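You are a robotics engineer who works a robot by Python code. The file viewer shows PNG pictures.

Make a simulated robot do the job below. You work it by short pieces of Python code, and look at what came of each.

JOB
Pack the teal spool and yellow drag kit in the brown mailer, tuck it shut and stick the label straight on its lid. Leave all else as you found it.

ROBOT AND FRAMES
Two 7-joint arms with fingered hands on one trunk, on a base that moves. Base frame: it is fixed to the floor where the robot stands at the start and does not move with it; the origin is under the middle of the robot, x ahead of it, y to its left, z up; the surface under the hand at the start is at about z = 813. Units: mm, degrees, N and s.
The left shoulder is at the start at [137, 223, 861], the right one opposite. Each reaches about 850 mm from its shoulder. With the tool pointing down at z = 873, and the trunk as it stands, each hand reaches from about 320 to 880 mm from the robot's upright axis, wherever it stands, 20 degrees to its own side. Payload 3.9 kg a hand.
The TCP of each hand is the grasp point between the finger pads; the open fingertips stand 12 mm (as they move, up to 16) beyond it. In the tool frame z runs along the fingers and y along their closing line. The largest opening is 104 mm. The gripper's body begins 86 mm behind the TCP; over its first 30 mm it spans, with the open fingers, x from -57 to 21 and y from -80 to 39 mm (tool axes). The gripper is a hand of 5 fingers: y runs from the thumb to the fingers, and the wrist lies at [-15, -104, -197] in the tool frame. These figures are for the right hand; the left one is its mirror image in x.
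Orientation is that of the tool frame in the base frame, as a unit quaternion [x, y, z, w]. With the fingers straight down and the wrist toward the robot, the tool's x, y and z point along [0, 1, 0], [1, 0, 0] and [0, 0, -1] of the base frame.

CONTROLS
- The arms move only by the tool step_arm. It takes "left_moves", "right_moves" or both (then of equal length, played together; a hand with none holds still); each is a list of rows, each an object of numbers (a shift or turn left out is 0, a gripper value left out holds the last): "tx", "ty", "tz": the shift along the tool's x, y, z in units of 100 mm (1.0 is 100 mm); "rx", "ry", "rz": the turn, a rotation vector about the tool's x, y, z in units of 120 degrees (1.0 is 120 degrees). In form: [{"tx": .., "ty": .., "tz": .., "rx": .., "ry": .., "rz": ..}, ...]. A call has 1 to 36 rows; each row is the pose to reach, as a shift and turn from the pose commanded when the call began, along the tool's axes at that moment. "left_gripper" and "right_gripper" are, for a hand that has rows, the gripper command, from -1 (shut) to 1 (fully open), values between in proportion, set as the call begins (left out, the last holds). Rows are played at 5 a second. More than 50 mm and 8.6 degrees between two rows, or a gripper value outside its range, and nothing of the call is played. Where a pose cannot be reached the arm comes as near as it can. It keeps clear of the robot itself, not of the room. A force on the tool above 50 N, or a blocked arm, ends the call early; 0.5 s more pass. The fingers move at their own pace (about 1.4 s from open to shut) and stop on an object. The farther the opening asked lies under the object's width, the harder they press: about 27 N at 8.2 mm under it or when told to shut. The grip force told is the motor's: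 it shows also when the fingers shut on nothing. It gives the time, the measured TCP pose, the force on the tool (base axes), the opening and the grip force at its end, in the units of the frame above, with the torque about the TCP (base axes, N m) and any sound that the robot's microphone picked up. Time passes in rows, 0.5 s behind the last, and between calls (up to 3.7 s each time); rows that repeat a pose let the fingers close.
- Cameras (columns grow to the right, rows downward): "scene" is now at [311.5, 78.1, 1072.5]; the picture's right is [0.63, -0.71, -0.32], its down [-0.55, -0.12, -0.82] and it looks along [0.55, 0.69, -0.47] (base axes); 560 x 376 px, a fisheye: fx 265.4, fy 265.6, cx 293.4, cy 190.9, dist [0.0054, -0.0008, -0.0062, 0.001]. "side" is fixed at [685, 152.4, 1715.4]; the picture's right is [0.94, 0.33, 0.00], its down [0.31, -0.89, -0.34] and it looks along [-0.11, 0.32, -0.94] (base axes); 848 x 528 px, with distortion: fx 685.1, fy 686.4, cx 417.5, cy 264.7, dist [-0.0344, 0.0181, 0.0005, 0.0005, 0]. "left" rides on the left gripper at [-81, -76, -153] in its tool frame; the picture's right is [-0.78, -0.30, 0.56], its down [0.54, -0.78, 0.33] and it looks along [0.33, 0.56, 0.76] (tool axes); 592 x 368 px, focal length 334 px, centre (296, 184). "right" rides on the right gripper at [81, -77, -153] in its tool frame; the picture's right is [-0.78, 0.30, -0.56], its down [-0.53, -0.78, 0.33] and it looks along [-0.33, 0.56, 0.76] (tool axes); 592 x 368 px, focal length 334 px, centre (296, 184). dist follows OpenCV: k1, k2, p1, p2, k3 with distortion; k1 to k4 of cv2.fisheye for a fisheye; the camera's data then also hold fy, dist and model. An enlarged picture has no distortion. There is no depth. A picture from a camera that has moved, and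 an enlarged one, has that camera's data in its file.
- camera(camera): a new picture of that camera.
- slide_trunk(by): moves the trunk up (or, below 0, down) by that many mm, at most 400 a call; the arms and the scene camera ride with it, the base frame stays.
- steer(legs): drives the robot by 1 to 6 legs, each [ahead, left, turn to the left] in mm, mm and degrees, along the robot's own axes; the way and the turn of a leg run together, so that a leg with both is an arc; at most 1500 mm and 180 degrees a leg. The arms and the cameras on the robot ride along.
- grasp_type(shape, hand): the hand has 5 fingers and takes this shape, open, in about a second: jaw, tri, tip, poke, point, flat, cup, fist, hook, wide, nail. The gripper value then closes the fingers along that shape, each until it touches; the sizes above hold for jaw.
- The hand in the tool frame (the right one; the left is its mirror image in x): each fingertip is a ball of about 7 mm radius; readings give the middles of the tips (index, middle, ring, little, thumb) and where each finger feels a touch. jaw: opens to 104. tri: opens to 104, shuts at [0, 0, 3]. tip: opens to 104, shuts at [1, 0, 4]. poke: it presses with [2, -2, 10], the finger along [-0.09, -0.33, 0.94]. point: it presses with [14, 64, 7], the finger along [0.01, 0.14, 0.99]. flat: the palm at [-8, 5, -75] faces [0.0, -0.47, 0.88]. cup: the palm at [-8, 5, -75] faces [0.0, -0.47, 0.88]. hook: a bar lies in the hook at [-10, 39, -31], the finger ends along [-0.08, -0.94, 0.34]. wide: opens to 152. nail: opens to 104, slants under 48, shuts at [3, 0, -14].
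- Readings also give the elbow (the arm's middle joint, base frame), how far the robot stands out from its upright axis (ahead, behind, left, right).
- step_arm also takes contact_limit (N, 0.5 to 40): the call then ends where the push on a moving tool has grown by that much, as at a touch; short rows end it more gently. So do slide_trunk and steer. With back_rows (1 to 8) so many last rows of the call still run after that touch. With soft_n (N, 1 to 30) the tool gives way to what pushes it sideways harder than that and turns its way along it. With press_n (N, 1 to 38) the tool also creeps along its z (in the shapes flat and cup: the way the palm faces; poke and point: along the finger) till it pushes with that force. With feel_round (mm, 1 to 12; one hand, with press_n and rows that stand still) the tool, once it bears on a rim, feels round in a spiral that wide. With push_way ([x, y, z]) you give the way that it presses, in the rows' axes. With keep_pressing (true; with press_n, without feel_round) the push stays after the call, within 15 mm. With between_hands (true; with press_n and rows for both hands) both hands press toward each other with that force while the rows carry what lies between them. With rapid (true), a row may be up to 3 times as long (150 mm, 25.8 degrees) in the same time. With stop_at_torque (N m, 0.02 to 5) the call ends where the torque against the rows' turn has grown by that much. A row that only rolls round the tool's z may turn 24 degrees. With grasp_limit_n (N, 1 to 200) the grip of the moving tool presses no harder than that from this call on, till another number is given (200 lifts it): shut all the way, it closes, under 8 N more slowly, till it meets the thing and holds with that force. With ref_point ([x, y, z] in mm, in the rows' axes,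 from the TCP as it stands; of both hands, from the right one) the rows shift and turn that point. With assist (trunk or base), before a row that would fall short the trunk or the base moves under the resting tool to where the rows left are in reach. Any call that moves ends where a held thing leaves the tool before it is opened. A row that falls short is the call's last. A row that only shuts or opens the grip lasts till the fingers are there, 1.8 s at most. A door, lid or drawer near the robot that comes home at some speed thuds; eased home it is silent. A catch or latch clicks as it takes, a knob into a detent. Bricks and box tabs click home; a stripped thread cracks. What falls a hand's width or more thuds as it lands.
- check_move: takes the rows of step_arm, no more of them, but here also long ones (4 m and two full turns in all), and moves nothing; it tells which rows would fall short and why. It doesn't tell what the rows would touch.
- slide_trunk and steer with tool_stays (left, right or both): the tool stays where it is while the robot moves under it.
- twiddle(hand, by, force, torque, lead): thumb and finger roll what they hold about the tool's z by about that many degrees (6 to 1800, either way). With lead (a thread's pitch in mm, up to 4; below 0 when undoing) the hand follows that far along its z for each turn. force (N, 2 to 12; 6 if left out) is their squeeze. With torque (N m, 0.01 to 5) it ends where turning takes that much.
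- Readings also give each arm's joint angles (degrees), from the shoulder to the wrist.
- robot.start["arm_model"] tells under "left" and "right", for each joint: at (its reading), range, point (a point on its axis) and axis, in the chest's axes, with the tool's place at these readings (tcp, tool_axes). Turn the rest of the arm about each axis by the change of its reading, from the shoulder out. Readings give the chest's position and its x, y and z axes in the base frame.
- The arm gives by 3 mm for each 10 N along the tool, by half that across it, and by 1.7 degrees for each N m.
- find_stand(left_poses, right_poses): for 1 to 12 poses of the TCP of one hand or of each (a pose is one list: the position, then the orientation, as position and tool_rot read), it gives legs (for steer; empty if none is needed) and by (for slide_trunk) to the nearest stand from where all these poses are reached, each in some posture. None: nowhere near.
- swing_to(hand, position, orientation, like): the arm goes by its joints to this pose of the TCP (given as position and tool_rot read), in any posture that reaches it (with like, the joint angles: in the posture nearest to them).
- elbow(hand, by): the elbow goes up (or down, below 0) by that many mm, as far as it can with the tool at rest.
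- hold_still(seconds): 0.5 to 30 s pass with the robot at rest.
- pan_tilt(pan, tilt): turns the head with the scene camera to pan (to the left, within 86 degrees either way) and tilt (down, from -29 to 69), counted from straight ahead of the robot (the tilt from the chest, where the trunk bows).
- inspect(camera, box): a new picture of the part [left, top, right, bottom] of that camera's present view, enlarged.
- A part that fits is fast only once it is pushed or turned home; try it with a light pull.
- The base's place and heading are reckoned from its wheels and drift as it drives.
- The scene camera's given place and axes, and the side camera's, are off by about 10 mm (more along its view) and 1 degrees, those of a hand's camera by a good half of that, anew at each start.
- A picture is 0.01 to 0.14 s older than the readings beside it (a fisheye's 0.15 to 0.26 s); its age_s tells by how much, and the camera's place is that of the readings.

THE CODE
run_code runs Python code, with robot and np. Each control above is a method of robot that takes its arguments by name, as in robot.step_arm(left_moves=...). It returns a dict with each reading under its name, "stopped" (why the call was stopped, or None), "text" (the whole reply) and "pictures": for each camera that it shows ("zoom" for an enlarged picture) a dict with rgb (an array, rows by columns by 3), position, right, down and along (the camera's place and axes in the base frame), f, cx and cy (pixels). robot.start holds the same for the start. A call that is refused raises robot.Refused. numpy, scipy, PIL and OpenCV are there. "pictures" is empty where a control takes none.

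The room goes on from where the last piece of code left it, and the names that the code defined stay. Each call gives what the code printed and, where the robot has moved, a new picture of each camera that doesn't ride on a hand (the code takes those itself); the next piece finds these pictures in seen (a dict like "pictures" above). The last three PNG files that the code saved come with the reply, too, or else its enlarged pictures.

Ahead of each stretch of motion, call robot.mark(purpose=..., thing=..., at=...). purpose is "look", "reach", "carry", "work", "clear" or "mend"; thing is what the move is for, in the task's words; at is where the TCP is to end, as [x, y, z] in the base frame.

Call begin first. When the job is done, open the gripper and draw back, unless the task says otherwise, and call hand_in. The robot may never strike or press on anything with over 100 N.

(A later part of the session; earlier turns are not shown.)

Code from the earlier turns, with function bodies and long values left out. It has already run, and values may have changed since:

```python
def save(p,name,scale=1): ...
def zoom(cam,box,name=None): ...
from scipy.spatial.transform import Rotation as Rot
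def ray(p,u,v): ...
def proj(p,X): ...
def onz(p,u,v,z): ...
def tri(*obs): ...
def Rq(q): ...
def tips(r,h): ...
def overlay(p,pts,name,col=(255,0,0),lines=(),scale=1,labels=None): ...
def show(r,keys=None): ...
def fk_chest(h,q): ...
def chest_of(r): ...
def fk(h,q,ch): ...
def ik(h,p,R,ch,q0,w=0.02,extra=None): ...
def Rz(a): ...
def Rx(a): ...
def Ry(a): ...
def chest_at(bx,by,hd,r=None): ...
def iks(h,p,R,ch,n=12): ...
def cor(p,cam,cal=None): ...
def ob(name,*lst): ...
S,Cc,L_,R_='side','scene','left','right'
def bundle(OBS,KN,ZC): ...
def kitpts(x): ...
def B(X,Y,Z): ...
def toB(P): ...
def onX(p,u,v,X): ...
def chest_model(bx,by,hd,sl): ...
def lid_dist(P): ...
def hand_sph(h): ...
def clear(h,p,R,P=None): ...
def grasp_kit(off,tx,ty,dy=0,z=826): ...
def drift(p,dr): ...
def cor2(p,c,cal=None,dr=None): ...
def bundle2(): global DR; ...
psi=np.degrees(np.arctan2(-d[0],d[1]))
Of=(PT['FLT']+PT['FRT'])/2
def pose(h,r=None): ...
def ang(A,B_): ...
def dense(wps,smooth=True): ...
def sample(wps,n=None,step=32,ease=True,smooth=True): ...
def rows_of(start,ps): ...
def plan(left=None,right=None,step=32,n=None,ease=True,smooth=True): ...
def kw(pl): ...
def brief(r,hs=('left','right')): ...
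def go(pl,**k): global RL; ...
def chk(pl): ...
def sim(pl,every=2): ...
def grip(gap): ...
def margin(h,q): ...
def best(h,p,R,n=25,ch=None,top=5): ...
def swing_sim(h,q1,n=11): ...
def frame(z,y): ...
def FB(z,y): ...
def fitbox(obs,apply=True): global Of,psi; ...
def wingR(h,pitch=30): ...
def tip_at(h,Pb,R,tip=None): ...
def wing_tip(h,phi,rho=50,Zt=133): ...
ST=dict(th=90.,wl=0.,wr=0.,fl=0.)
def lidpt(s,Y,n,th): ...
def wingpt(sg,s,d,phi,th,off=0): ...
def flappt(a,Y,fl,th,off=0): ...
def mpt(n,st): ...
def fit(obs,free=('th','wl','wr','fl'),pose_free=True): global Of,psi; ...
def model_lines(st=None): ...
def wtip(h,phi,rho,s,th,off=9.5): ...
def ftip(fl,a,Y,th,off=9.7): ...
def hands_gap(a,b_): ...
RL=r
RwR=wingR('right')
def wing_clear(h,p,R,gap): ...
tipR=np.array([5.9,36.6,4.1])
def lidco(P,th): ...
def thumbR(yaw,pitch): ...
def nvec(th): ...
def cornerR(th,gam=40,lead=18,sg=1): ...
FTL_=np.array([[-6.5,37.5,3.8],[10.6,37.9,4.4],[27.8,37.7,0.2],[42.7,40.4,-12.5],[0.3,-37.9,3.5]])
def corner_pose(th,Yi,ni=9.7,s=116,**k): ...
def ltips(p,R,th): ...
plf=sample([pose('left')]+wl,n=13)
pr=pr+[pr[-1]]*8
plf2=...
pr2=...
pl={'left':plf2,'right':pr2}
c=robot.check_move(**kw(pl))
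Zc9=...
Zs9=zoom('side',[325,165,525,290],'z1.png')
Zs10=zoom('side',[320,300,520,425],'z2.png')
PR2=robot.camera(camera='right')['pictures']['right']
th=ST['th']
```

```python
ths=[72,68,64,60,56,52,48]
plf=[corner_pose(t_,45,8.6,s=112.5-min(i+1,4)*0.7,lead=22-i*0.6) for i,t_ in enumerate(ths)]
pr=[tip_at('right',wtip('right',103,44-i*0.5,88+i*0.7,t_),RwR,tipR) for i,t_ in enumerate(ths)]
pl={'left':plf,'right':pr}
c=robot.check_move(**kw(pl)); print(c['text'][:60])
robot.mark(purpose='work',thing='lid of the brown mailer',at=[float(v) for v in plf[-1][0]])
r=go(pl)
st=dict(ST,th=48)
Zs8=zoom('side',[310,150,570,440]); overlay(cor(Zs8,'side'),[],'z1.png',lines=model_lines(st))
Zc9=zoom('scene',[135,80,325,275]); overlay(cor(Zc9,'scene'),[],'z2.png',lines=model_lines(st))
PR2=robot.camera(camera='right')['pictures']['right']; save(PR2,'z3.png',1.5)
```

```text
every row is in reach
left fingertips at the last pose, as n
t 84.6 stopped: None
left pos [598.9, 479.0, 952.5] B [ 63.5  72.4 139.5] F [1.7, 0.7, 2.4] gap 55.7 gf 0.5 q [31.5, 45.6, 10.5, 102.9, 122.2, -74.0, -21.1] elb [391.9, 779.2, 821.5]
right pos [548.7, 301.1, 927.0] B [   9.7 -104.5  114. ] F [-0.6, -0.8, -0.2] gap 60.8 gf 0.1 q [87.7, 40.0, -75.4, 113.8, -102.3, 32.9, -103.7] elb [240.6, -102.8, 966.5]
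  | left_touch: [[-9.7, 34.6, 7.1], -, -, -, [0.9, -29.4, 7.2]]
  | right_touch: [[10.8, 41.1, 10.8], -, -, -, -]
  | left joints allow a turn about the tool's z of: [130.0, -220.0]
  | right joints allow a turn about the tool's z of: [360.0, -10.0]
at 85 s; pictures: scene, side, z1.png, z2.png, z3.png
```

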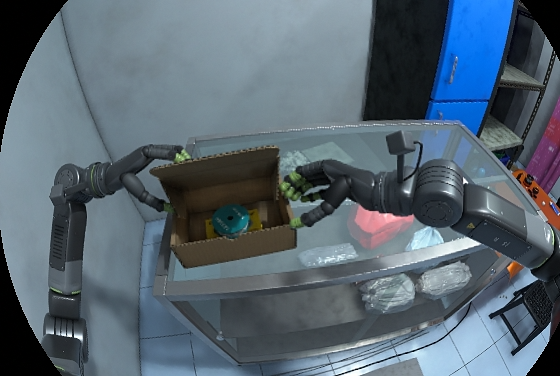

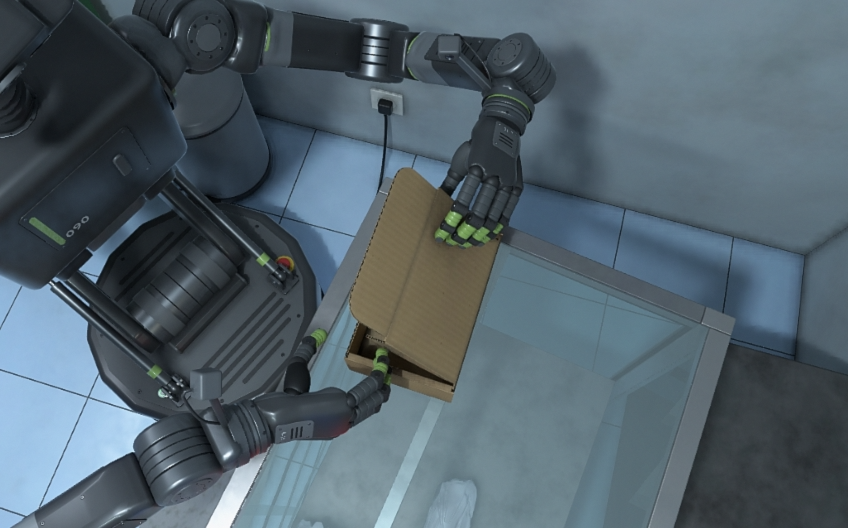

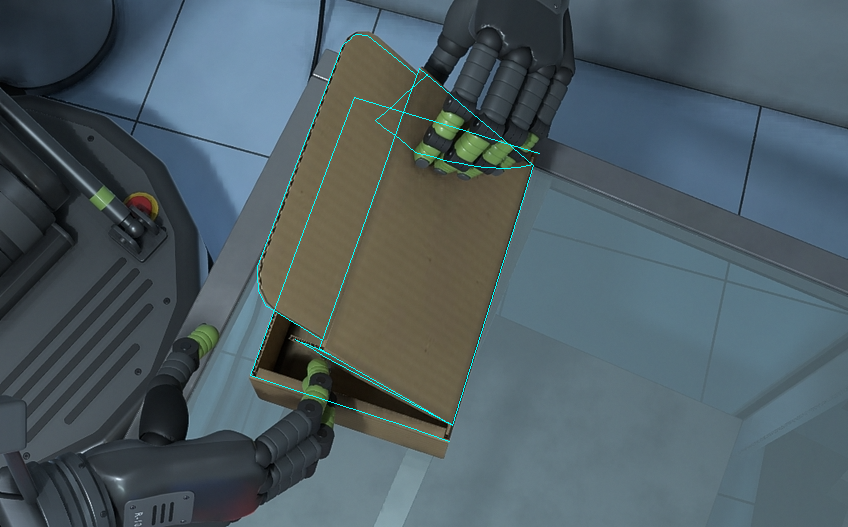

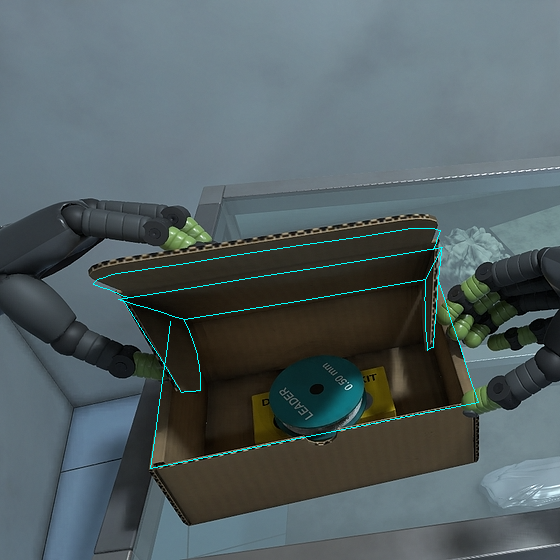

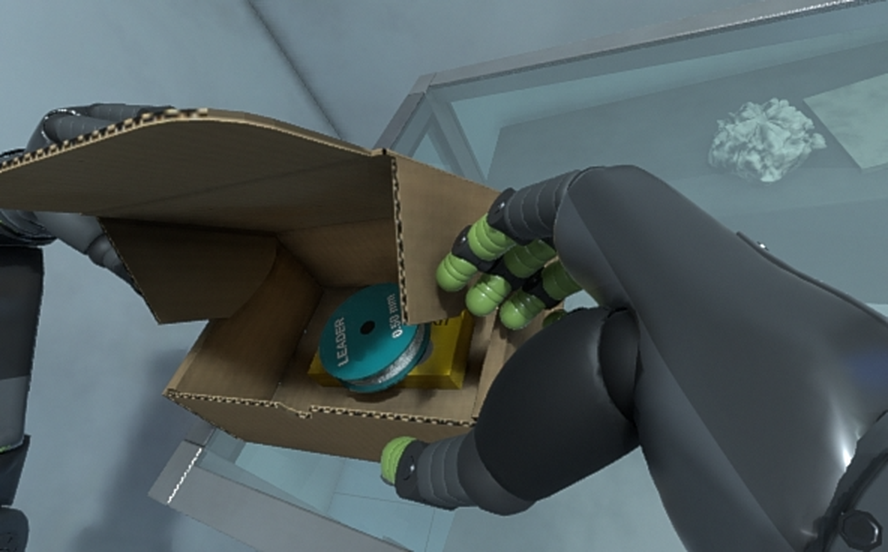

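```python
fit([('FRT',S,Zs8,251,375),('BRB',S,Zs8,444,458),('LLT',S,Zs8,421,68),('LRT',S,Zs8,323,347),('FLT',Cc,Zc9,150,469),('FRT',Cc,Zc9,478,401),('FLB',Cc,Zc9,188,525),('FTR',Cc,Zc9,405,215),('FLT',R_,PR2,163/1.5,395/1.5),('WLT',R_,PR2,158/1.5,323/1.5),('WRT',R_,PR2,405/1.5,322/1.5),('LRT',R_,PR2,386/1.5,151/1.5)])
th=ST['th']; print([lidco(toB(t),th) for t in tips(RL,'left')[[0,4]]],[lidco(toB(pose('left')[0]+pose('left')[1]@t),th) for t in FTL_[[0,4]]])
FTR_=np.array([[5.9,36.6,4.1],[-11.3,37,4.5],[-27.5,37.8,0.3],[-41.1,36.7,-10.8],[0.4,-37.9,2.5]])
def RcR(p,yaw): return Rz(yaw)@wingR('right',p)
def CR(y=(0.6,-0.15,0.78),z=(0.15,-0.94,-0.3)): return FB(z,y)
THO=np.array([0.3,-59.2,2.6])
wr=[tip_at('right',(48,-125,125),RcR(32,4),FTR_[0]),tip_at('right',(60,-115,162),RcR(50,28),FTR_[0]),tip_at('right',(63,-70,160),RcR(58,43),FTR_[0]),tip_at('right',lidpt(105,-58,10.5,33),RcR(58,43),FTR_[0])]
pr=sample([pose('right')]+wr,n=12)
plf=[pose('left')]*2+[corner_pose(t_,45,8.6,s=109.5,lead=18) for t_ in (45,42,39,36,33)]; plf+=[plf[-1]]*5
pl={'left':plf,'right':pr}
for p,R in pr: print([lidco(toB(p+R@t),33).round().tolist() for t in FTR_[[0,2,4]]])
print([round(hands_gap(a,b_)) for a,b_ in zip(plf,pr)])
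# later poses
back=tip_at('right',(150,-66,55),RcR(58,43),FTR_[0])
sim({'right':pr+sample([pr[-1],tip_at('right',(150,-70,125),RcR(58,43),FTR_[0]),back],n=6)},3)
def thumb_pose(th,fl,a,Y=-2,R=None,off=9.7): return tip_at('left',flappt(a,Y,fl,th,off),CR() if R is None else R,THO)
fut=sample([plf[-1],tip_at('left',(5,130,190),CR(),THO),thumb_pose(33,0,55)],n=8)+[thumb_pose(*q) for q in[(20,0,53),(10,0,52),(0,0,50),(2,25,47),(5,50,44),(10,75,41),(20,95,40),(29,113,39),(18,104,39)]]
sim({'left':plf[2:7]+fut},2)
c=robot.check_move(**kw({'left':plf[2:7]+fut})); print(c['text'][:200])
c=robot.check_move(**kw({'right':pr+sample([pr[-1],tip_at('right',(150,-70,125),RcR(58,43),FTR_[0]),back],n=6)})); print(c['text'][:200])
```

```text
box [536.5 405.6   1.4] moved [-0.4  0.2  0.3] {'th': 49.1, 'wl': 99.7, 'wr': 104.0, 'fl': -4.1} res [0.5 1.1 0.6 0.7 0.7 0.6 1.1 1.8 2.5 0.5 0.9 2.5]
[array([112.9,  43.6,   6.9]), array([ 86.7,  93.6, -44. ])] [array([111.4,  44.9,   6.6]), array([ 85.9,  93.6, -45.4])]
[[101.0, -112.0, -14.0], [85.0, -132.0, -36.0], [161.0, -117.0, -58.0]]
[[103.0, -125.0, -9.0], [86.0, -146.0, -29.0], [163.0, -135.0, -52.0]]
[[106.0, -124.0, -0.0], [88.0, -146.0, -18.0], [165.0, -140.0, -43.0]]
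[[109.0, -122.0, 9.0], [90.0, -145.0, -7.0], [166.0, -144.0, -33.0]]
[[112.0, -120.0, 18.0], [92.0, -143.0, 5.0], [167.0, -148.0, -23.0]]
[[113.0, -118.0, 25.0], [92.0, -142.0, 14.0], [167.0, -151.0, -15.0]]
[[113.0, -115.0, 28.0], [91.0, -140.0, 20.0], [166.0, -154.0, -9.0]]
[[112.0, -109.0, 29.0], [89.0, -132.0, 23.0], [161.0, -153.0, -6.0]]
[[110.0, -93.0, 29.0], [85.0, -115.0, 26.0], [156.0, -142.0, -3.0]]
[[109.0, -74.0, 28.0], [83.0, -96.0, 27.0], [152.0, -128.0, -1.0]]
[[107.0, -63.0, 20.0], [81.0, -85.0, 20.0], [149.0, -118.0, -9.0]]
[[105.0, -58.0, 10.0], [79.0, -79.0, 10.0], [147.0, -113.0, -18.0]]
[222, 231, 226, 220, 215, 210, 206, 197, 178, 157, 145, 140]
right 0 [549.8 287.3 930. ] q [  88.   41.  -74.  111.  -94.   34. -114.] e 0.0 elb [ 239. -103.  967.] (82, 8, 226)
right 3 [559.1 269.  954.5] q [  91.   36.  -67.   99.  -74.   51. -142.] e 0.0 elb [265. -88. 979.] (63, 8, 211)
right 6 [570.2 267.9 974.2] q [  97.   27.  -66.   85.  -68.   66. -159.] e 0.0 elb [ 305.  -56. 1007.] (42, 7, 194)
right 9 [580.  303.  973.5] q [  87.    7.  -42.   75.  -90.   91. -169.] e 3.9 elb [360.  38. 956.] (21, 7, 156)
right 12 [597.6 315.4 955.7] q [  88.    6.  -46.   73.  -90.   87. -169.] e 13.4 elb [362.  42. 959.] (1, 6, 133)
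right 15 [667.  309.2 916.8] q [  91.    6.  -57.   64.  -90.   75. -169.] e 44.8 elb [367.  45. 975.] (1, 10, 92)
right 17 [666.9 312.5 868.4] q [  89.    7.  -63.   66.  -90.   69. -169.] e 47.8 elb [361.  38. 959.] (-7, 4, 63)
left 0 [596.7 479.1 947.1] q [ 30.  45.  11. 103. 122. -74. -24.] e 0.0 elb [386. 778. 814.] (-5, 5, 94)
left 2 [591.2 479.  938.7] q [ 28.  44.  13. 105. 120. -74. -29.] e 0.0 elb [378. 776. 807.] (4, 5, 97)
left 4 [586.5 478.8 929.8] q [ 26.  42.  15. 107. 119. -75. -35.] e 0.0 elb [370. 774. 799.] (14, 5, 100)
left 6 [583.2 514.4 989.1] q [ 21.  44.  27. 113. 121. -68. -23.] e 0.0 elb [351. 790. 801.] (25, 8, 153)
left 8 [ 575.5  529.7 1047.9] q [ 13.  42.  39. 126. 111. -52.   1.] e 0.0 elb [318. 798. 791.] (57, 8, 199)
left 10 [ 565.2  471.5 1049.7] q [ 14.  41.  29. 136.  91. -41.  18.] e 0.0 elb [322. 790. 786.] (44, 8, 178)
left 12 [ 558.9  397.4 1047.8] q [ 26.  34.  11. 140.  66. -44.  32.] e 0.0 elb [363. 735. 768.] (52, 8, 159)
left 14 [530.8 396.7 979. ] q [  8.  31.  12. 141.  77. -33.  11.] e 7.0 elb [281. 752. 746.] (80, 8, 175)
left 16 [531.3 396.7 932.5] q [ -0.  29.  10. 139.  82. -28.  -2.] e 0.0 elb [239. 756. 742.] (80, 8, 189)
left 18 [554.2 397.3 927.3] q [  3.  30.   9. 135.  85. -28.  -5.] e 0.0 elb [256. 752. 742.] (57, 8, 167)
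left 20 [581.2 397.9 964. ] q [ 13.  32.   9. 133.  80. -31.   6.] e 0.0 elb [303. 747. 749.] (30, 8, 136)
left 21 [572.4 397.7 940.1] q [  8.  30.   9. 133.  84. -30.  -2.] e 0.0 elb [279. 747. 743.] (39, 8, 148)
every row is in reach
left fingertips at the last pose, as now bent (base frame): [[591.0, 385.0, 972.0], [601.0, 393.0, 958.0], [611.0, 401.0, 947.0], [622.0, 417.0, 944.0], [551.0, 399.0, 910.0]]
every row is in reach
right fingertips at the last pose, as now bent (base frame): [[690.0, 345.0, 871.0], [700.0, 334.0, 861.0], [712.0, 323.0, 856.0], [724.0, 309.0, 857.0], [640.0, 287.0, 867.0]]
at 85 s; pictures: scene, side
```

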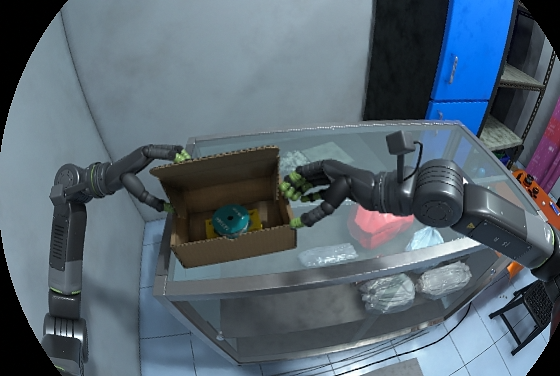

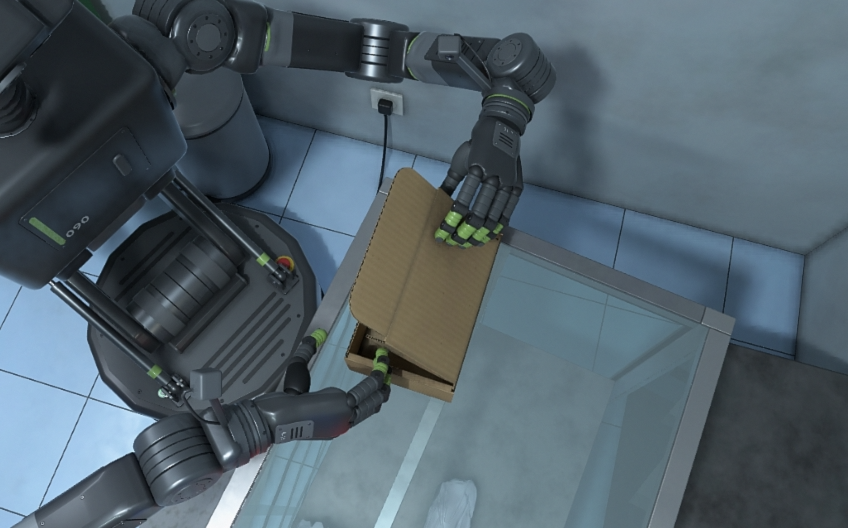

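```python
pr=sample([pose('right')]+wr[:3]+[tip_at('right',lidpt(105,-58,10,33),RcR(58,43),FTR_[0])],n=12)
plf=[pose('left')]*2+[corner_pose(t_,45,7.5,s=111,lead=18) for t_ in (46,42.5,39,36,33)]; plf+=[plf[-1]]*5
pl={'left':plf,'right':pr}
robot.mark(purpose='work',thing='lid of the brown mailer',at=[float(v) for v in pr[-1][0]])
r=go(pl)
print([lidco(toB(t),33) for t in tips(RL,'left')[[0,4]]],[lidco(toB(t),33) for t in tips(RL,'right')])
st=dict(ST,th=33,fl=0,wl=91,wr=91)
Zs8=zoom('side',[290,150,550,440]); overlay(cor(Zs8,'side'),[],'z1.png',lines=model_lines(st))
Zc9=zoom('scene',[135,100,325,285]); overlay(cor(Zc9,'scene'),[],'z2.png',lines=model_lines(st))
PR2=robot.camera(camera='right')['pictures']['right']; save(PR2,'z3.png',1.5)
```

```text
t 88.0 stopped: None
left pos [585.3, 478.3, 928.1] B [ 50.6  71.5 115.1] F [0.7, 1.2, 2.4] gap 56.3 gf 0.1 q [25.7, 42.3, 15.5, 108.6, 118.9, -74.5, -34.2] elb [370.2, 774.3, 799.2]
right pos [576.1, 320.3, 957.1] B [ 37.5 -86.2 144.1] F [-0.2, -1.0, 0.3] gap 62.1 gf 0.2 q [92.2, 12.0, -56.5, 76.5, -78.2, 80.2, -171.3] elb [354.1, 12.0, 981.0]
  | left_touch: [[-8.6, 34.2, 7.4], -, -, -, [0.8, -31.8, 6.4]]
  | left joints allow a turn about the tool's z of: [140.0, -90.0]
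  | right joints allow a turn about the tool's z of: [130.0, 0.0]
[array([109.6,  43.6,   6.8]), array([ 86.1,  93.1, -44.9])] [array([102.7, -54.9,  12.1]), array([ 89.9, -65.7,  10.9]), array([ 77.6, -77.5,  12. ]), array([ 68.9, -91.5,  20.6]), array([ 145.3, -110.9,  -16.5])]
at 88 s; pictures: scene, side, z1.png, z2.png, z3.png
```

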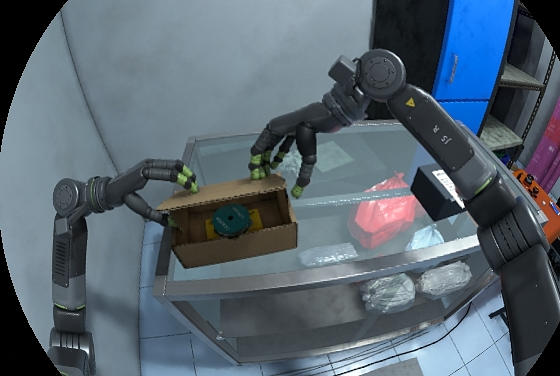

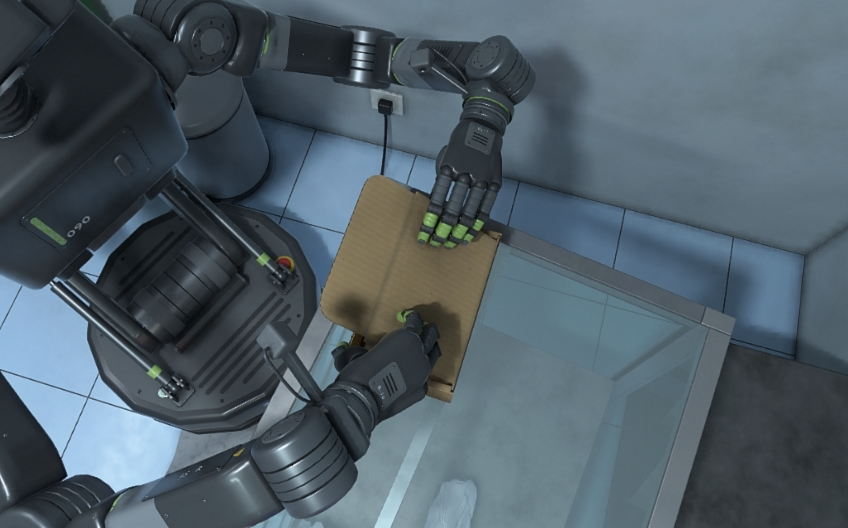

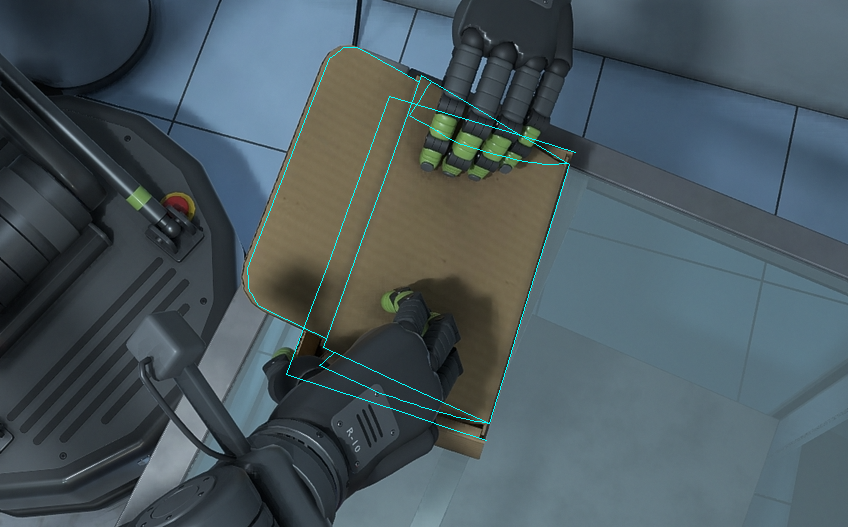

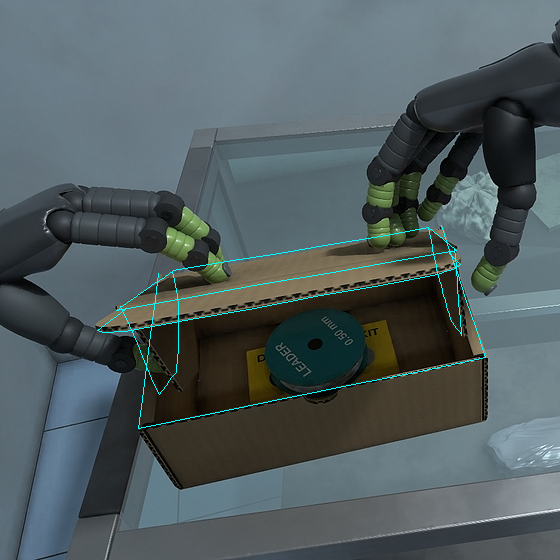

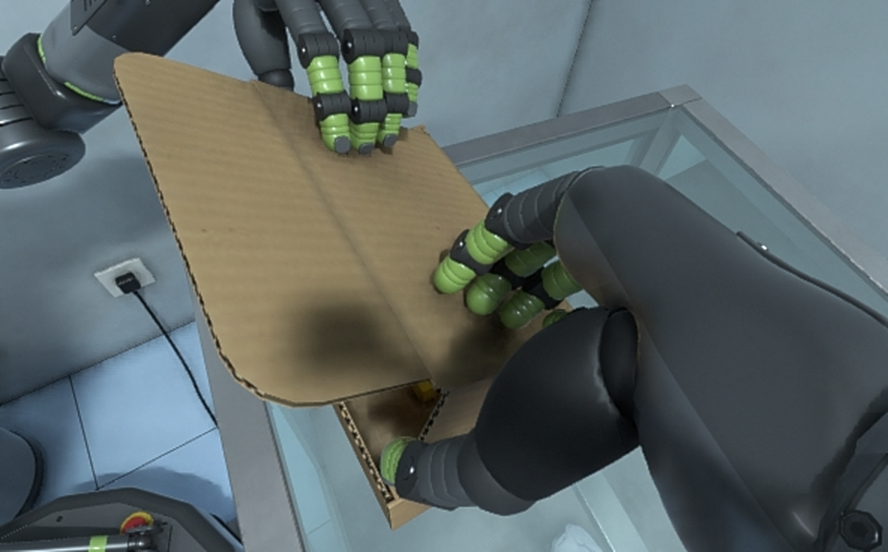

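```python
pL,RL_=pose('left'); Q=Rz(psi)
wl=[(pL+Q@[4,7,11],RL_),(pL+Q@[2,36,17],RL_),(pL+Q@[-14,44,70],cornerR(33,32,18))]
robot.mark(purpose='reach',thing='front tuck flap of the brown mailer',at=[float(v) for v in thumb_pose(35,0,55,off=22)[0]])
r=go(plan(left=wl,n=6,ease=False)); print(toB(tips(r,'left')))
pl=plan(left=[tip_at('left',(5,128,195),CR(),THO),tip_at('left',(3,60,215),CR(),THO),thumb_pose(35,0,55,off=22)],step=30)
for p,R in pl['left']: print(lidco(toB(p+R@THO),35).round(),end=' ')
print([round(hands_gap(a,pose('right'))) for a in pl['left']])
c=robot.check_move(**kw(pl)); print(c['text'][:60])
if c['text'].startswith('every row'):
    r=go(pl,left_gripper=1.0); print(r['left_fingertips'],[lidco(toB(t),35) for t in tips(r,'left')])
    Zs8=zoom('side',[290,150,550,440],'z1.png'); Zc9=zoom('scene',[135,100,325,285],'z2.png')
    PR2=robot.camera(camera='right')['pictures']['right']; save(PR2,'z3.png',1.5)
```

```text
t 89.6 stopped: None
left pos [569.4, 522.2, 999.3] B [ 35.8 115.8 186.3] F [0.5, 0.3, 0.3] gap 60.0 gf 0.1 q [24.5, 43.8, 27.1, 111.0, 126.6, -74.4, -28.0] elb [365.9, 789.6, 803.5]
  | right_touch: [-, [-15.0, 36.9, 11.3], -, -, -]
  | left joints allow a turn about the tool's z of: [140.0, -230.0]
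[[ 37.5  91.8 216.7]
 [ 54.6  93.2 212.6]
 [ 70.8  95.3 209.7]
 [ 86.9 105.2 214.5]
 [ 26.6 133.8 153.5]]
[133. 145. -16.] [140. 144. -10.] [149. 142.  -3.] [158. 138.   3.] [166. 134.  10.] [175. 130.  17.] [182. 121.  24.] [188.  88.  32.] [191.  55.  35.] [191.  27.  31.] [189.   8.  26.] [188.  -2.  22.] [200, 207, 214, 221, 227, 233, 229, 199, 168, 139, 120, 109]
every row is in reach
left fingertips at the last pose, as n
t 92.5 stopped: None
left pos [568.0, 394.9, 1063.2] B [ 31.2 -11.4 250.2] F [0.5, 0.4, 0.7] gap 98.0 gf 0.0 q [28.3, 49.5, 4.1, 138.6, 60.2, -31.0, 46.6] elb [380.6, 797.6, 827.6]
  | right_touch: [-, [-15.0, 37.2, 11.8], -, -, -]
  | left joints allow a turn about the tool's z of: [10.0, -20.0]
[[-6.0, 59.8, 3.8], [11.1, 58.7, 4.6], [28.1, 60.3, 1.8], [41.8, 54.3, -17.0], [-0.2, -60.3, 1.0]] [array([190.1, -26. , 138.2]), array([173.6, -21.6, 137. ]), array([158.1, -14.2, 139.2]), array([150.7,   8.5, 136.3]), array([190.5,  -3.1,  20.1])]
at 94 s; pictures: scene, side, z1.png, z2.png, z3.png
```

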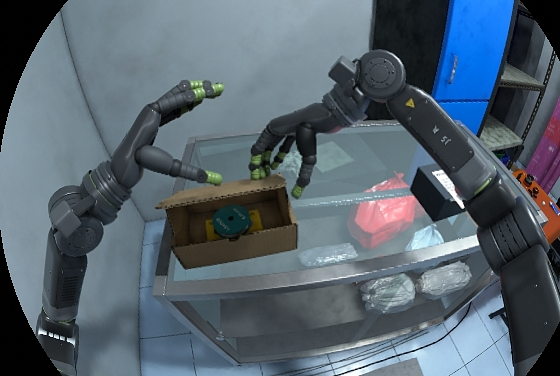

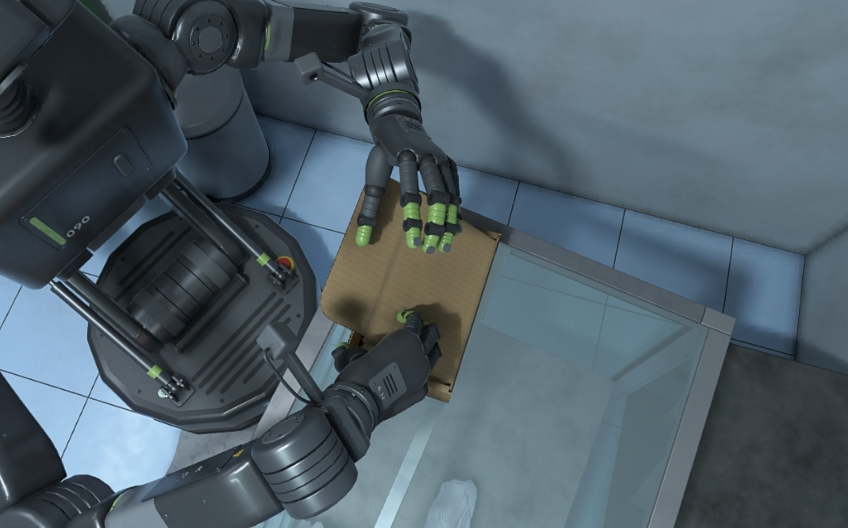

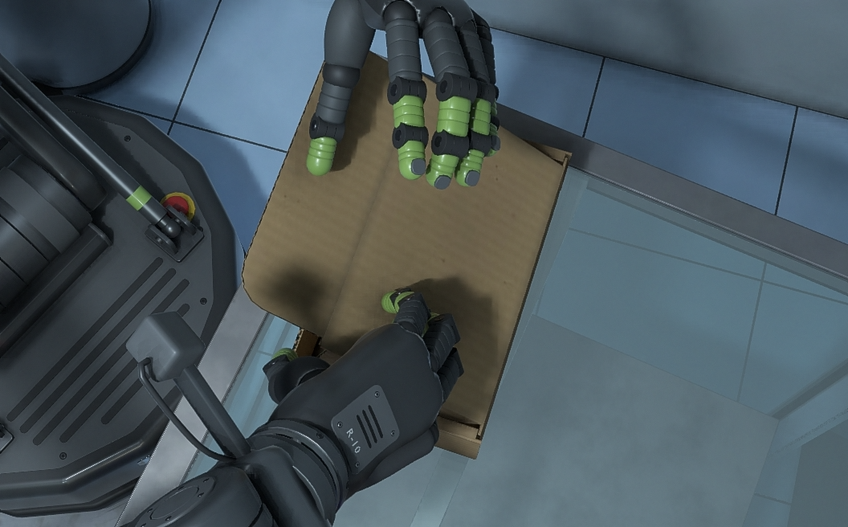

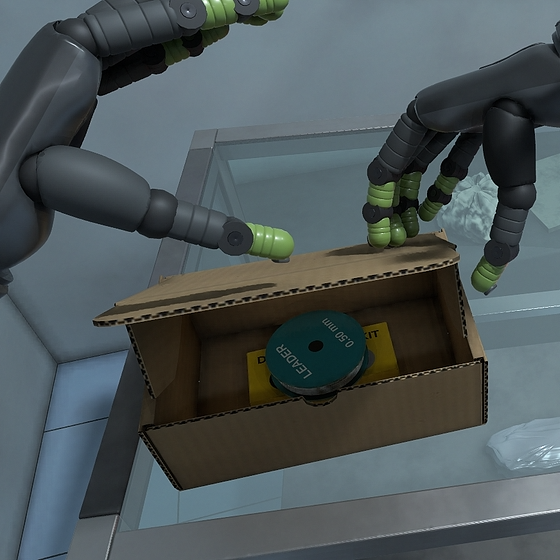

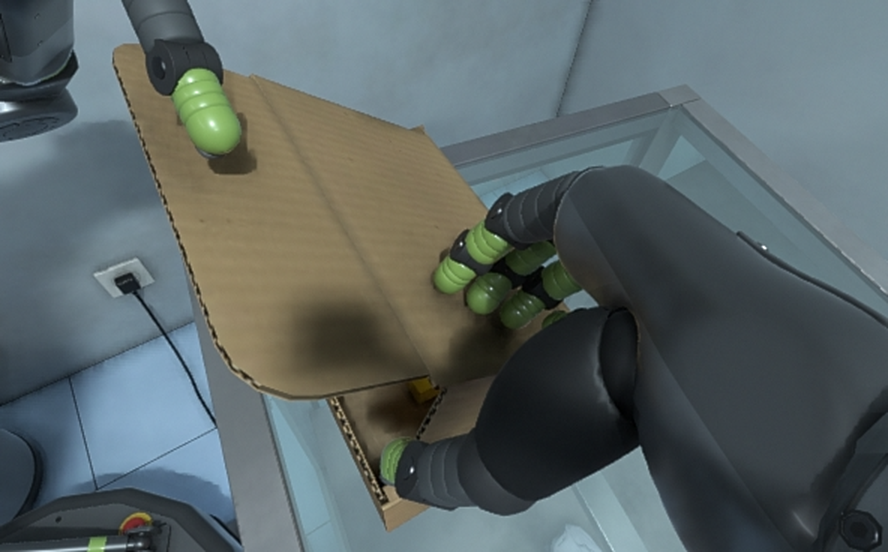

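```python
obs=[('BRB',S,Zs8,476,457),('BRT',S,Zs8,481,439),('BLT',S,Zs8,572,154),('FLT',Cc,Zc9,139,431),('FRT',Cc,Zc9,486,362),('FLB',Cc,Zc9,181,489),('FRB',Cc,Zc9,486,423),('NL',Cc,Zc9,303,399),('NR',Cc,Zc9,338,392),('LLT',R_,PR2,251/1.5,76/1.5),('LRT',R_,PR2,438/1.5,387/1.5),('FRT',R_,PR2,386/1.5,503/1.5),('FRB',R_,PR2,388/1.5,530/1.5),('BLT',R_,PR2,423/1.5,127/1.5),('WLT',Cc,Zc9,152,396)]
fit(obs,free=('th','wl'))
ST.update(fl=0,wr=91)
print([lidco(toB(t),ST['th']) for t in tips(RL,'right')[:3]],lidco(toB(tips(RL,'left')[4]),ST['th']))
overlay(cor(Zs8,S),[],'z1.png',lines=model_lines()); overlay(cor(Zc9,Cc),[],'z2.png',lines=model_lines()); overlay(cor(PR2,R_),[tips(RL,'left')[4]],'z3.png',lines=model_lines(),scale=1.5)
```

```text
box [534.3 404.6   1.2] moved [-2.2 -1.  -0.2] {'th': 34.9, 'wl': 87.6, 'wr': 104.0, 'fl': -4.1} res [1.5 2.2 0.5 0.9 1.4 2.  1.2 1.1 0.8 0.6 0.9 3.2 1.4 3.  0.5]
[array([100.9, -54.3,  10.9]), array([ 88.2, -65.7,   9.7]), array([ 75.8, -76.8,  11.7])] [188.6  -2.2  21.8]
at 94 s; pictures: z1.png, z2.png, z3.png
```

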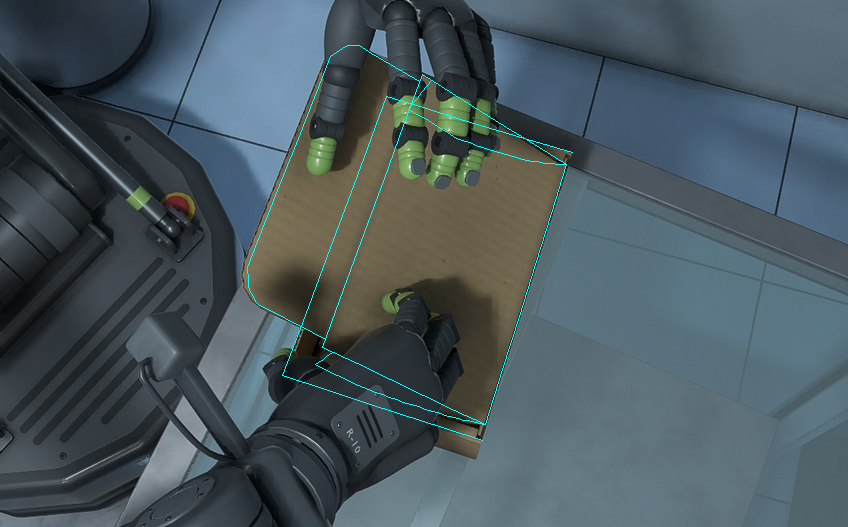

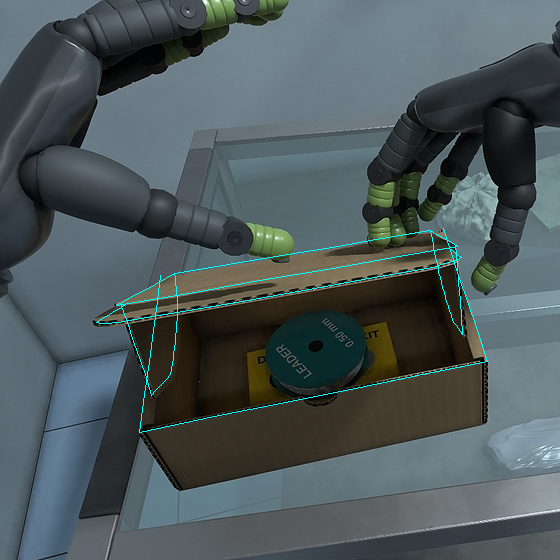

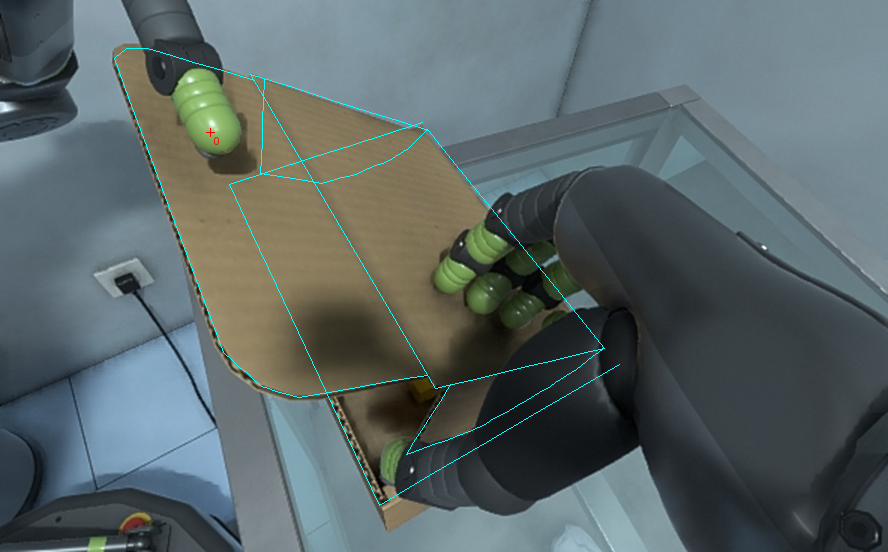

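```python
THO=np.array([-0.1,-59.6,2.0])
IR80=np.array([6.0,47,4.2]); Rb=RcR(50,36)
plf=[thumb_pose(35,0,56,off=14),thumb_pose(34,0,56),thumb_pose(31,0,55.5)]+[thumb_pose(t_,0,56-(35-t_)*0.135) for t_ in (27,23,19,15,11,7.5,4.5,2,1)]
pR,RR_=pose('right')
pr=[(pR,RR_)]*2+sample([(pR,RR_),tip_at('right',(85,-64,152),RcR(55,41),IR80),tip_at('right',(146,-70,112),Rb,IR80),tip_at('right',(155,-69,72),Rb,IR80),tip_at('right',(152,-69,55),Rb,IR80)],n=10)
pl={'left':plf,'right':pr}
print([round(hands_gap(a,b_)) for a,b_ in zip(plf,pr)])
print([toB(p+R@[0.3,-47,2.5]).round().tolist() for p,R in pr])
c=robot.check_move(**kw(pl)); print(c['text'][:200])
if c['text'].startswith('every row'):
    robot.mark(purpose='work',thing='lid of the brown mailer',at=[float(v) for v in plf[-1][0]])
    r=go(pl,right_gripper=grip(80)); print(toB(tips(r,'left')[4]),toB(tips(r,'right')))
    st=dict(ST,th=1)
    Zs8=zoom('side',[270,150,530,440]); overlay(cor(Zs8,S),[],'z1.png',lines=model_lines(st))
    Zc9=zoom('scene',[135,120,325,305]); overlay(cor(Zc9,Cc),[],'z2.png',lines=model_lines(st))
    PL2=robot.camera(camera='left')['pictures']['left']; save(PL2,'z3.png',1.5)
```

```text
[105, 104, 110, 122, 132, 144, 154, 158, 161, 164, 165, 165]
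[[5.0, -116.0, 142.0], [5.0, -116.0, 142.0], [9.0, -123.0, 146.0], [18.0, -130.0, 150.0], [33.0, -130.0, 146.0], [51.0, -130.0, 135.0], [66.0, -130.0, 121.0], [74.0, -130.0, 107.0], [80.0, -129.0, 90.0], [82.0, -129.0, 71.0], [81.0, -129.0, 59.0], [79.0, -129.0, 53.0]]
right hand would fall short: row 5, 6, 7, 8, 9, 10, 11, 12 (row 5: joint 7 at its end (1 is at the shoulder); short by 7.0 mm and 1.0 degrees; another posture of the arm reaches the last pose; with as
at 96 s; pictures: scene, side
```

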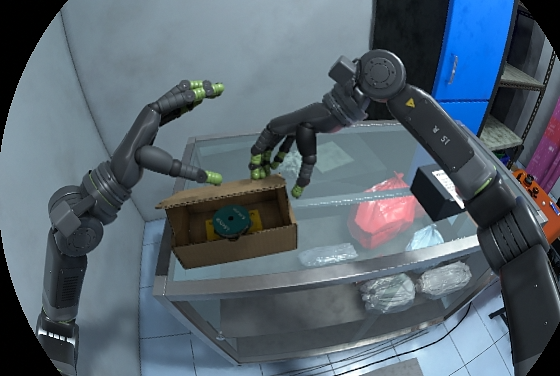

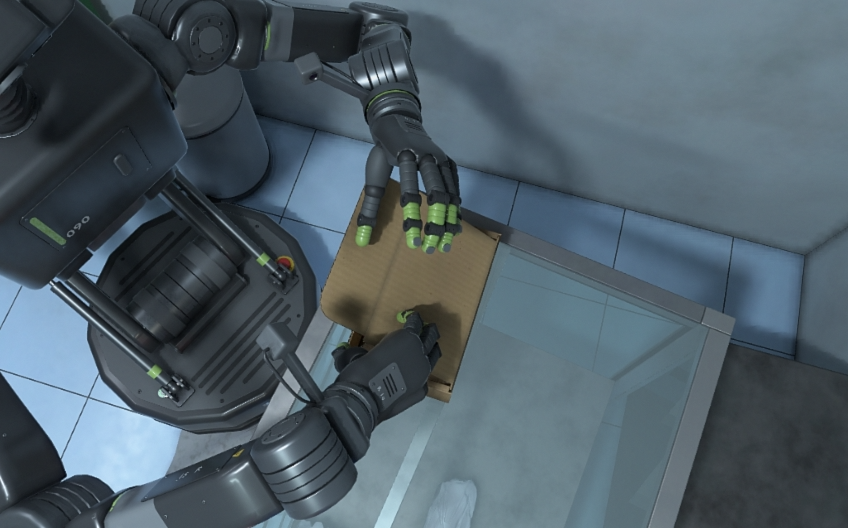

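```python
def Rback(p,yaw,roll): return Rz(psi)@Rz(yaw)@Ry(roll)@Rz(-psi)@wingR('right',p)
ch=chest_of(RL)
for p_,yaw,roll in [(50,25,0),(60,28,0),(70,30,0),(60,30,15),(50,30,20),(60,35,25),(40,25,20)]:
    Rb=Rback(p_,yaw,roll); Yi=-120-(toB(Of+Rb@(np.array([0.3,-47,2.5])-IR80))[1])
    pr=[(pR,RR_)]*2+sample([(pR,RR_),tip_at('right',(85,-66,152),Rot.from_matrix([RR_,Rb]).mean().as_matrix(),IR80),tip_at('right',(146,Yi-2,112),Rb,IR80),tip_at('right',(155,Yi,72),Rb,IR80),tip_at('right',(152,Yi,55),Rb,IR80)],n=10)
    q=np.array(RL['right_joint angles'])
    for p,R in pr: q,e=ik('right',p,R,ch,q)
    c=robot.check_move(**kw({'right':pr}))
    print((p_,yaw,roll),'Yi',round(Yi),'thumb',toB(pr[-1][0]+Rb@[0.3,-47,2.5]).round(),q.round(),round(e,1),c['text'][:50].replace('\n',' '))
```

```text
(50, 25, 0) Yi -75 thumb [  69. -120.   53.] [  77.    6.  -45.   67.  -97.   75. -169.] 0.0 every row is in reach right fingertips at the last
(60, 28, 0) Yi -71 thumb [  72. -120.   54.] [  87.   10.  -62.   68.  -90.   68. -169.] 0.8 every row is in reach right fingertips at the last
(70, 30, 0) Yi -68 thumb [  74. -120.   55.] [  89.    9.  -63.   71.  -98.   70. -169.] 0.0 every row is in reach right fingertips at the last
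(60, 30, 15) Yi -69 thumb [  76. -120.   78.] [  94.   -0.  -61.   51.  -90.   83. -169.] 5.2 every row is in reach right fingertips at the last
(50, 30, 20) Yi -71 thumb [  78. -120.   85.] [  93.   -4.  -54.   40.  -90.   89. -169.] 6.2 right hand would fall short: row 11 (row 11: joint
(60, 35, 25) Yi -66 thumb [  85. -120.   93.] [  98.   -6.  -63.   41.  -90.   90. -169.] 24.1 right hand would fall short: row 8, 9, 10, 11, 12 
(40, 25, 20) Yi -78 thumb [  73. -120.   84.] [  87.   -2.  -47.   43.  -90.   88. -163.] 0.0 every row is in reach right fingertips at the last
at 107 s; pictures: scene, side
```

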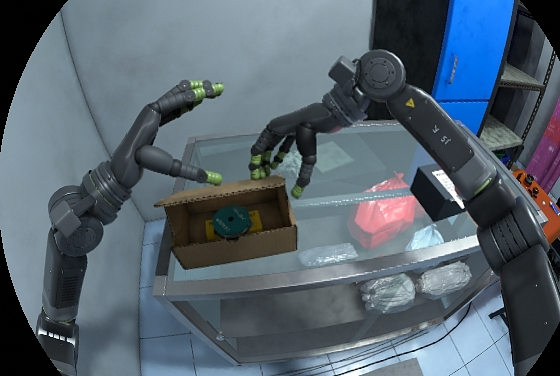

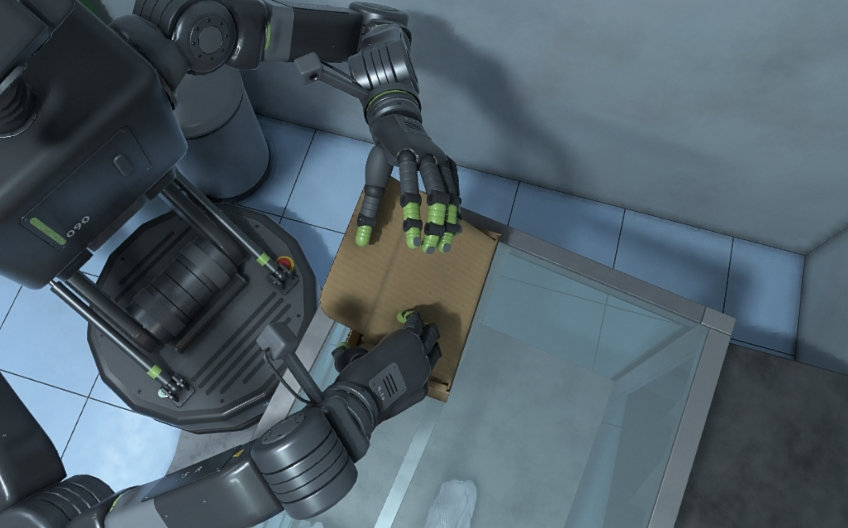

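```python
IRO=np.array([5.8,57.4,3.3]); Rb=Rback(60,24,0); Yi=-121-(toB(Of+Rb@(np.array([0.3,-58.4,1.6])-IRO))[1]); print(Yi)
YP=-22
plf=[thumb_pose(36,0,57,Y=-14,off=17),thumb_pose(35,0,57,Y=YP,off=11),thumb_pose(32,0,56.6,Y=YP)]+[thumb_pose(t_,0,57-(35-t_)*0.135,Y=YP) for t_ in (28,24,20,16,12,8,5,2.5,1)]
pr=[(pR,RR_)]*2+sample([(pR,RR_),tip_at('right',(95,-60,152),Rback(59,33,0),IRO),tip_at('right',(148,Yi-2,112),Rb,IRO),tip_at('right',(154,Yi,74),Rb,IRO),tip_at('right',(150,Yi,57),Rb,IRO)],n=10)
pl={'left':plf,'right':pr}
print([round(hands_gap(a,b_)) for a,b_ in zip(plf,pr)])
print([toB(p+R@[0.3,-50,2.5]).round().tolist() for p,R in pr])
c=robot.check_move(**kw(pl)); print(c['text'][:200])
if c['text'].startswith('every row'):
    robot.mark(purpose='work',thing='lid of the brown mailer',at=[float(v) for v in plf[-1][0]])
    r=go(pl,right_gripper=1.0); print(toB(tips(r,'left')[4]),toB(tips(r,'right')))
    st=dict(ST,th=1)
    Zs8=zoom('side',[270,150,530,440]); overlay(cor(Zs8,S),[],'z1.png',lines=model_lines(st))
    Zc9=zoom('scene',[135,120,325,305]); overlay(cor(Zc9,Cc),[],'z2.png',lines=model_lines(st))
    PR2=robot.camera(camera='right')['pictures']['right']; save(PR2,'z3.png',1.5)
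```

```text
-68.77203843675912
[96, 85, 86, 91, 98, 105, 116, 118, 119, 122, 122, 122]
[[3.0, -118.0, 142.0], [3.0, -118.0, 142.0], [2.0, -120.0, 146.0], [3.0, -122.0, 149.0], [7.0, -123.0, 150.0], [16.0, -122.0, 146.0], [35.0, -121.0, 132.0], [50.0, -120.0, 114.0], [55.0, -119.0, 96.0], [58.0, -117.0, 75.0], [56.0, -117.0, 62.0], [54.0, -117.0, 55.0]]
every row is in reach
left fingertips at the last pose, as now bent (base frame): [[558.0, 365.0, 999.0], [571.0, 369.0, 989.0], [585.0, 377.0, 982.0], [589.0, 399.0, 975.0], [490.0, 384.0, 903.0]]
ri
t 112.3 stopped: None
left pos [528.1, 376.6, 949.3] B [ -6.8 -27.8 136.3] F [-0.7, -1.0, 0.9] gap 93.4 gf 0.0 q [4.0, 44.4, -1.6, 142.2, 49.2, -14.4, 35.8] elb [290.5, 807.1, 788.3]
right pos [632.5, 308.0, 869.3] B [ 96.1 -98.7  56.3] F [1.2, 0.1, 0.6] gap 102.6 gf 0.0 q [85.8, 14.2, -62.9, 77.5, -93.1, 65.2, -160.1] elb [339.1, 4.2, 946.4]
  | left_touch: [-, -, -, -, [4.2, -58.8, 9.1]]
  | right_touch: [[10.6, 45.6, -16.5], -, -, -, -]
  | left joints allow a turn about the tool's z of: [240.0, 0.0]
  | right joints allow a turn about the tool's z of: [120.0, 0.0]
[-40.3 -21.7  94. ] [[ 147.2  -68.1   56.5]
 [ 153.2  -80.8   47.5]
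 [ 159.5  -96.6   41.6]
 [ 163.9 -117.7   51. ]
 [  41.1 -122.4   55.7]]
at 114 s; pictures: scene, side, z1.png, z2.png, z3.png
```

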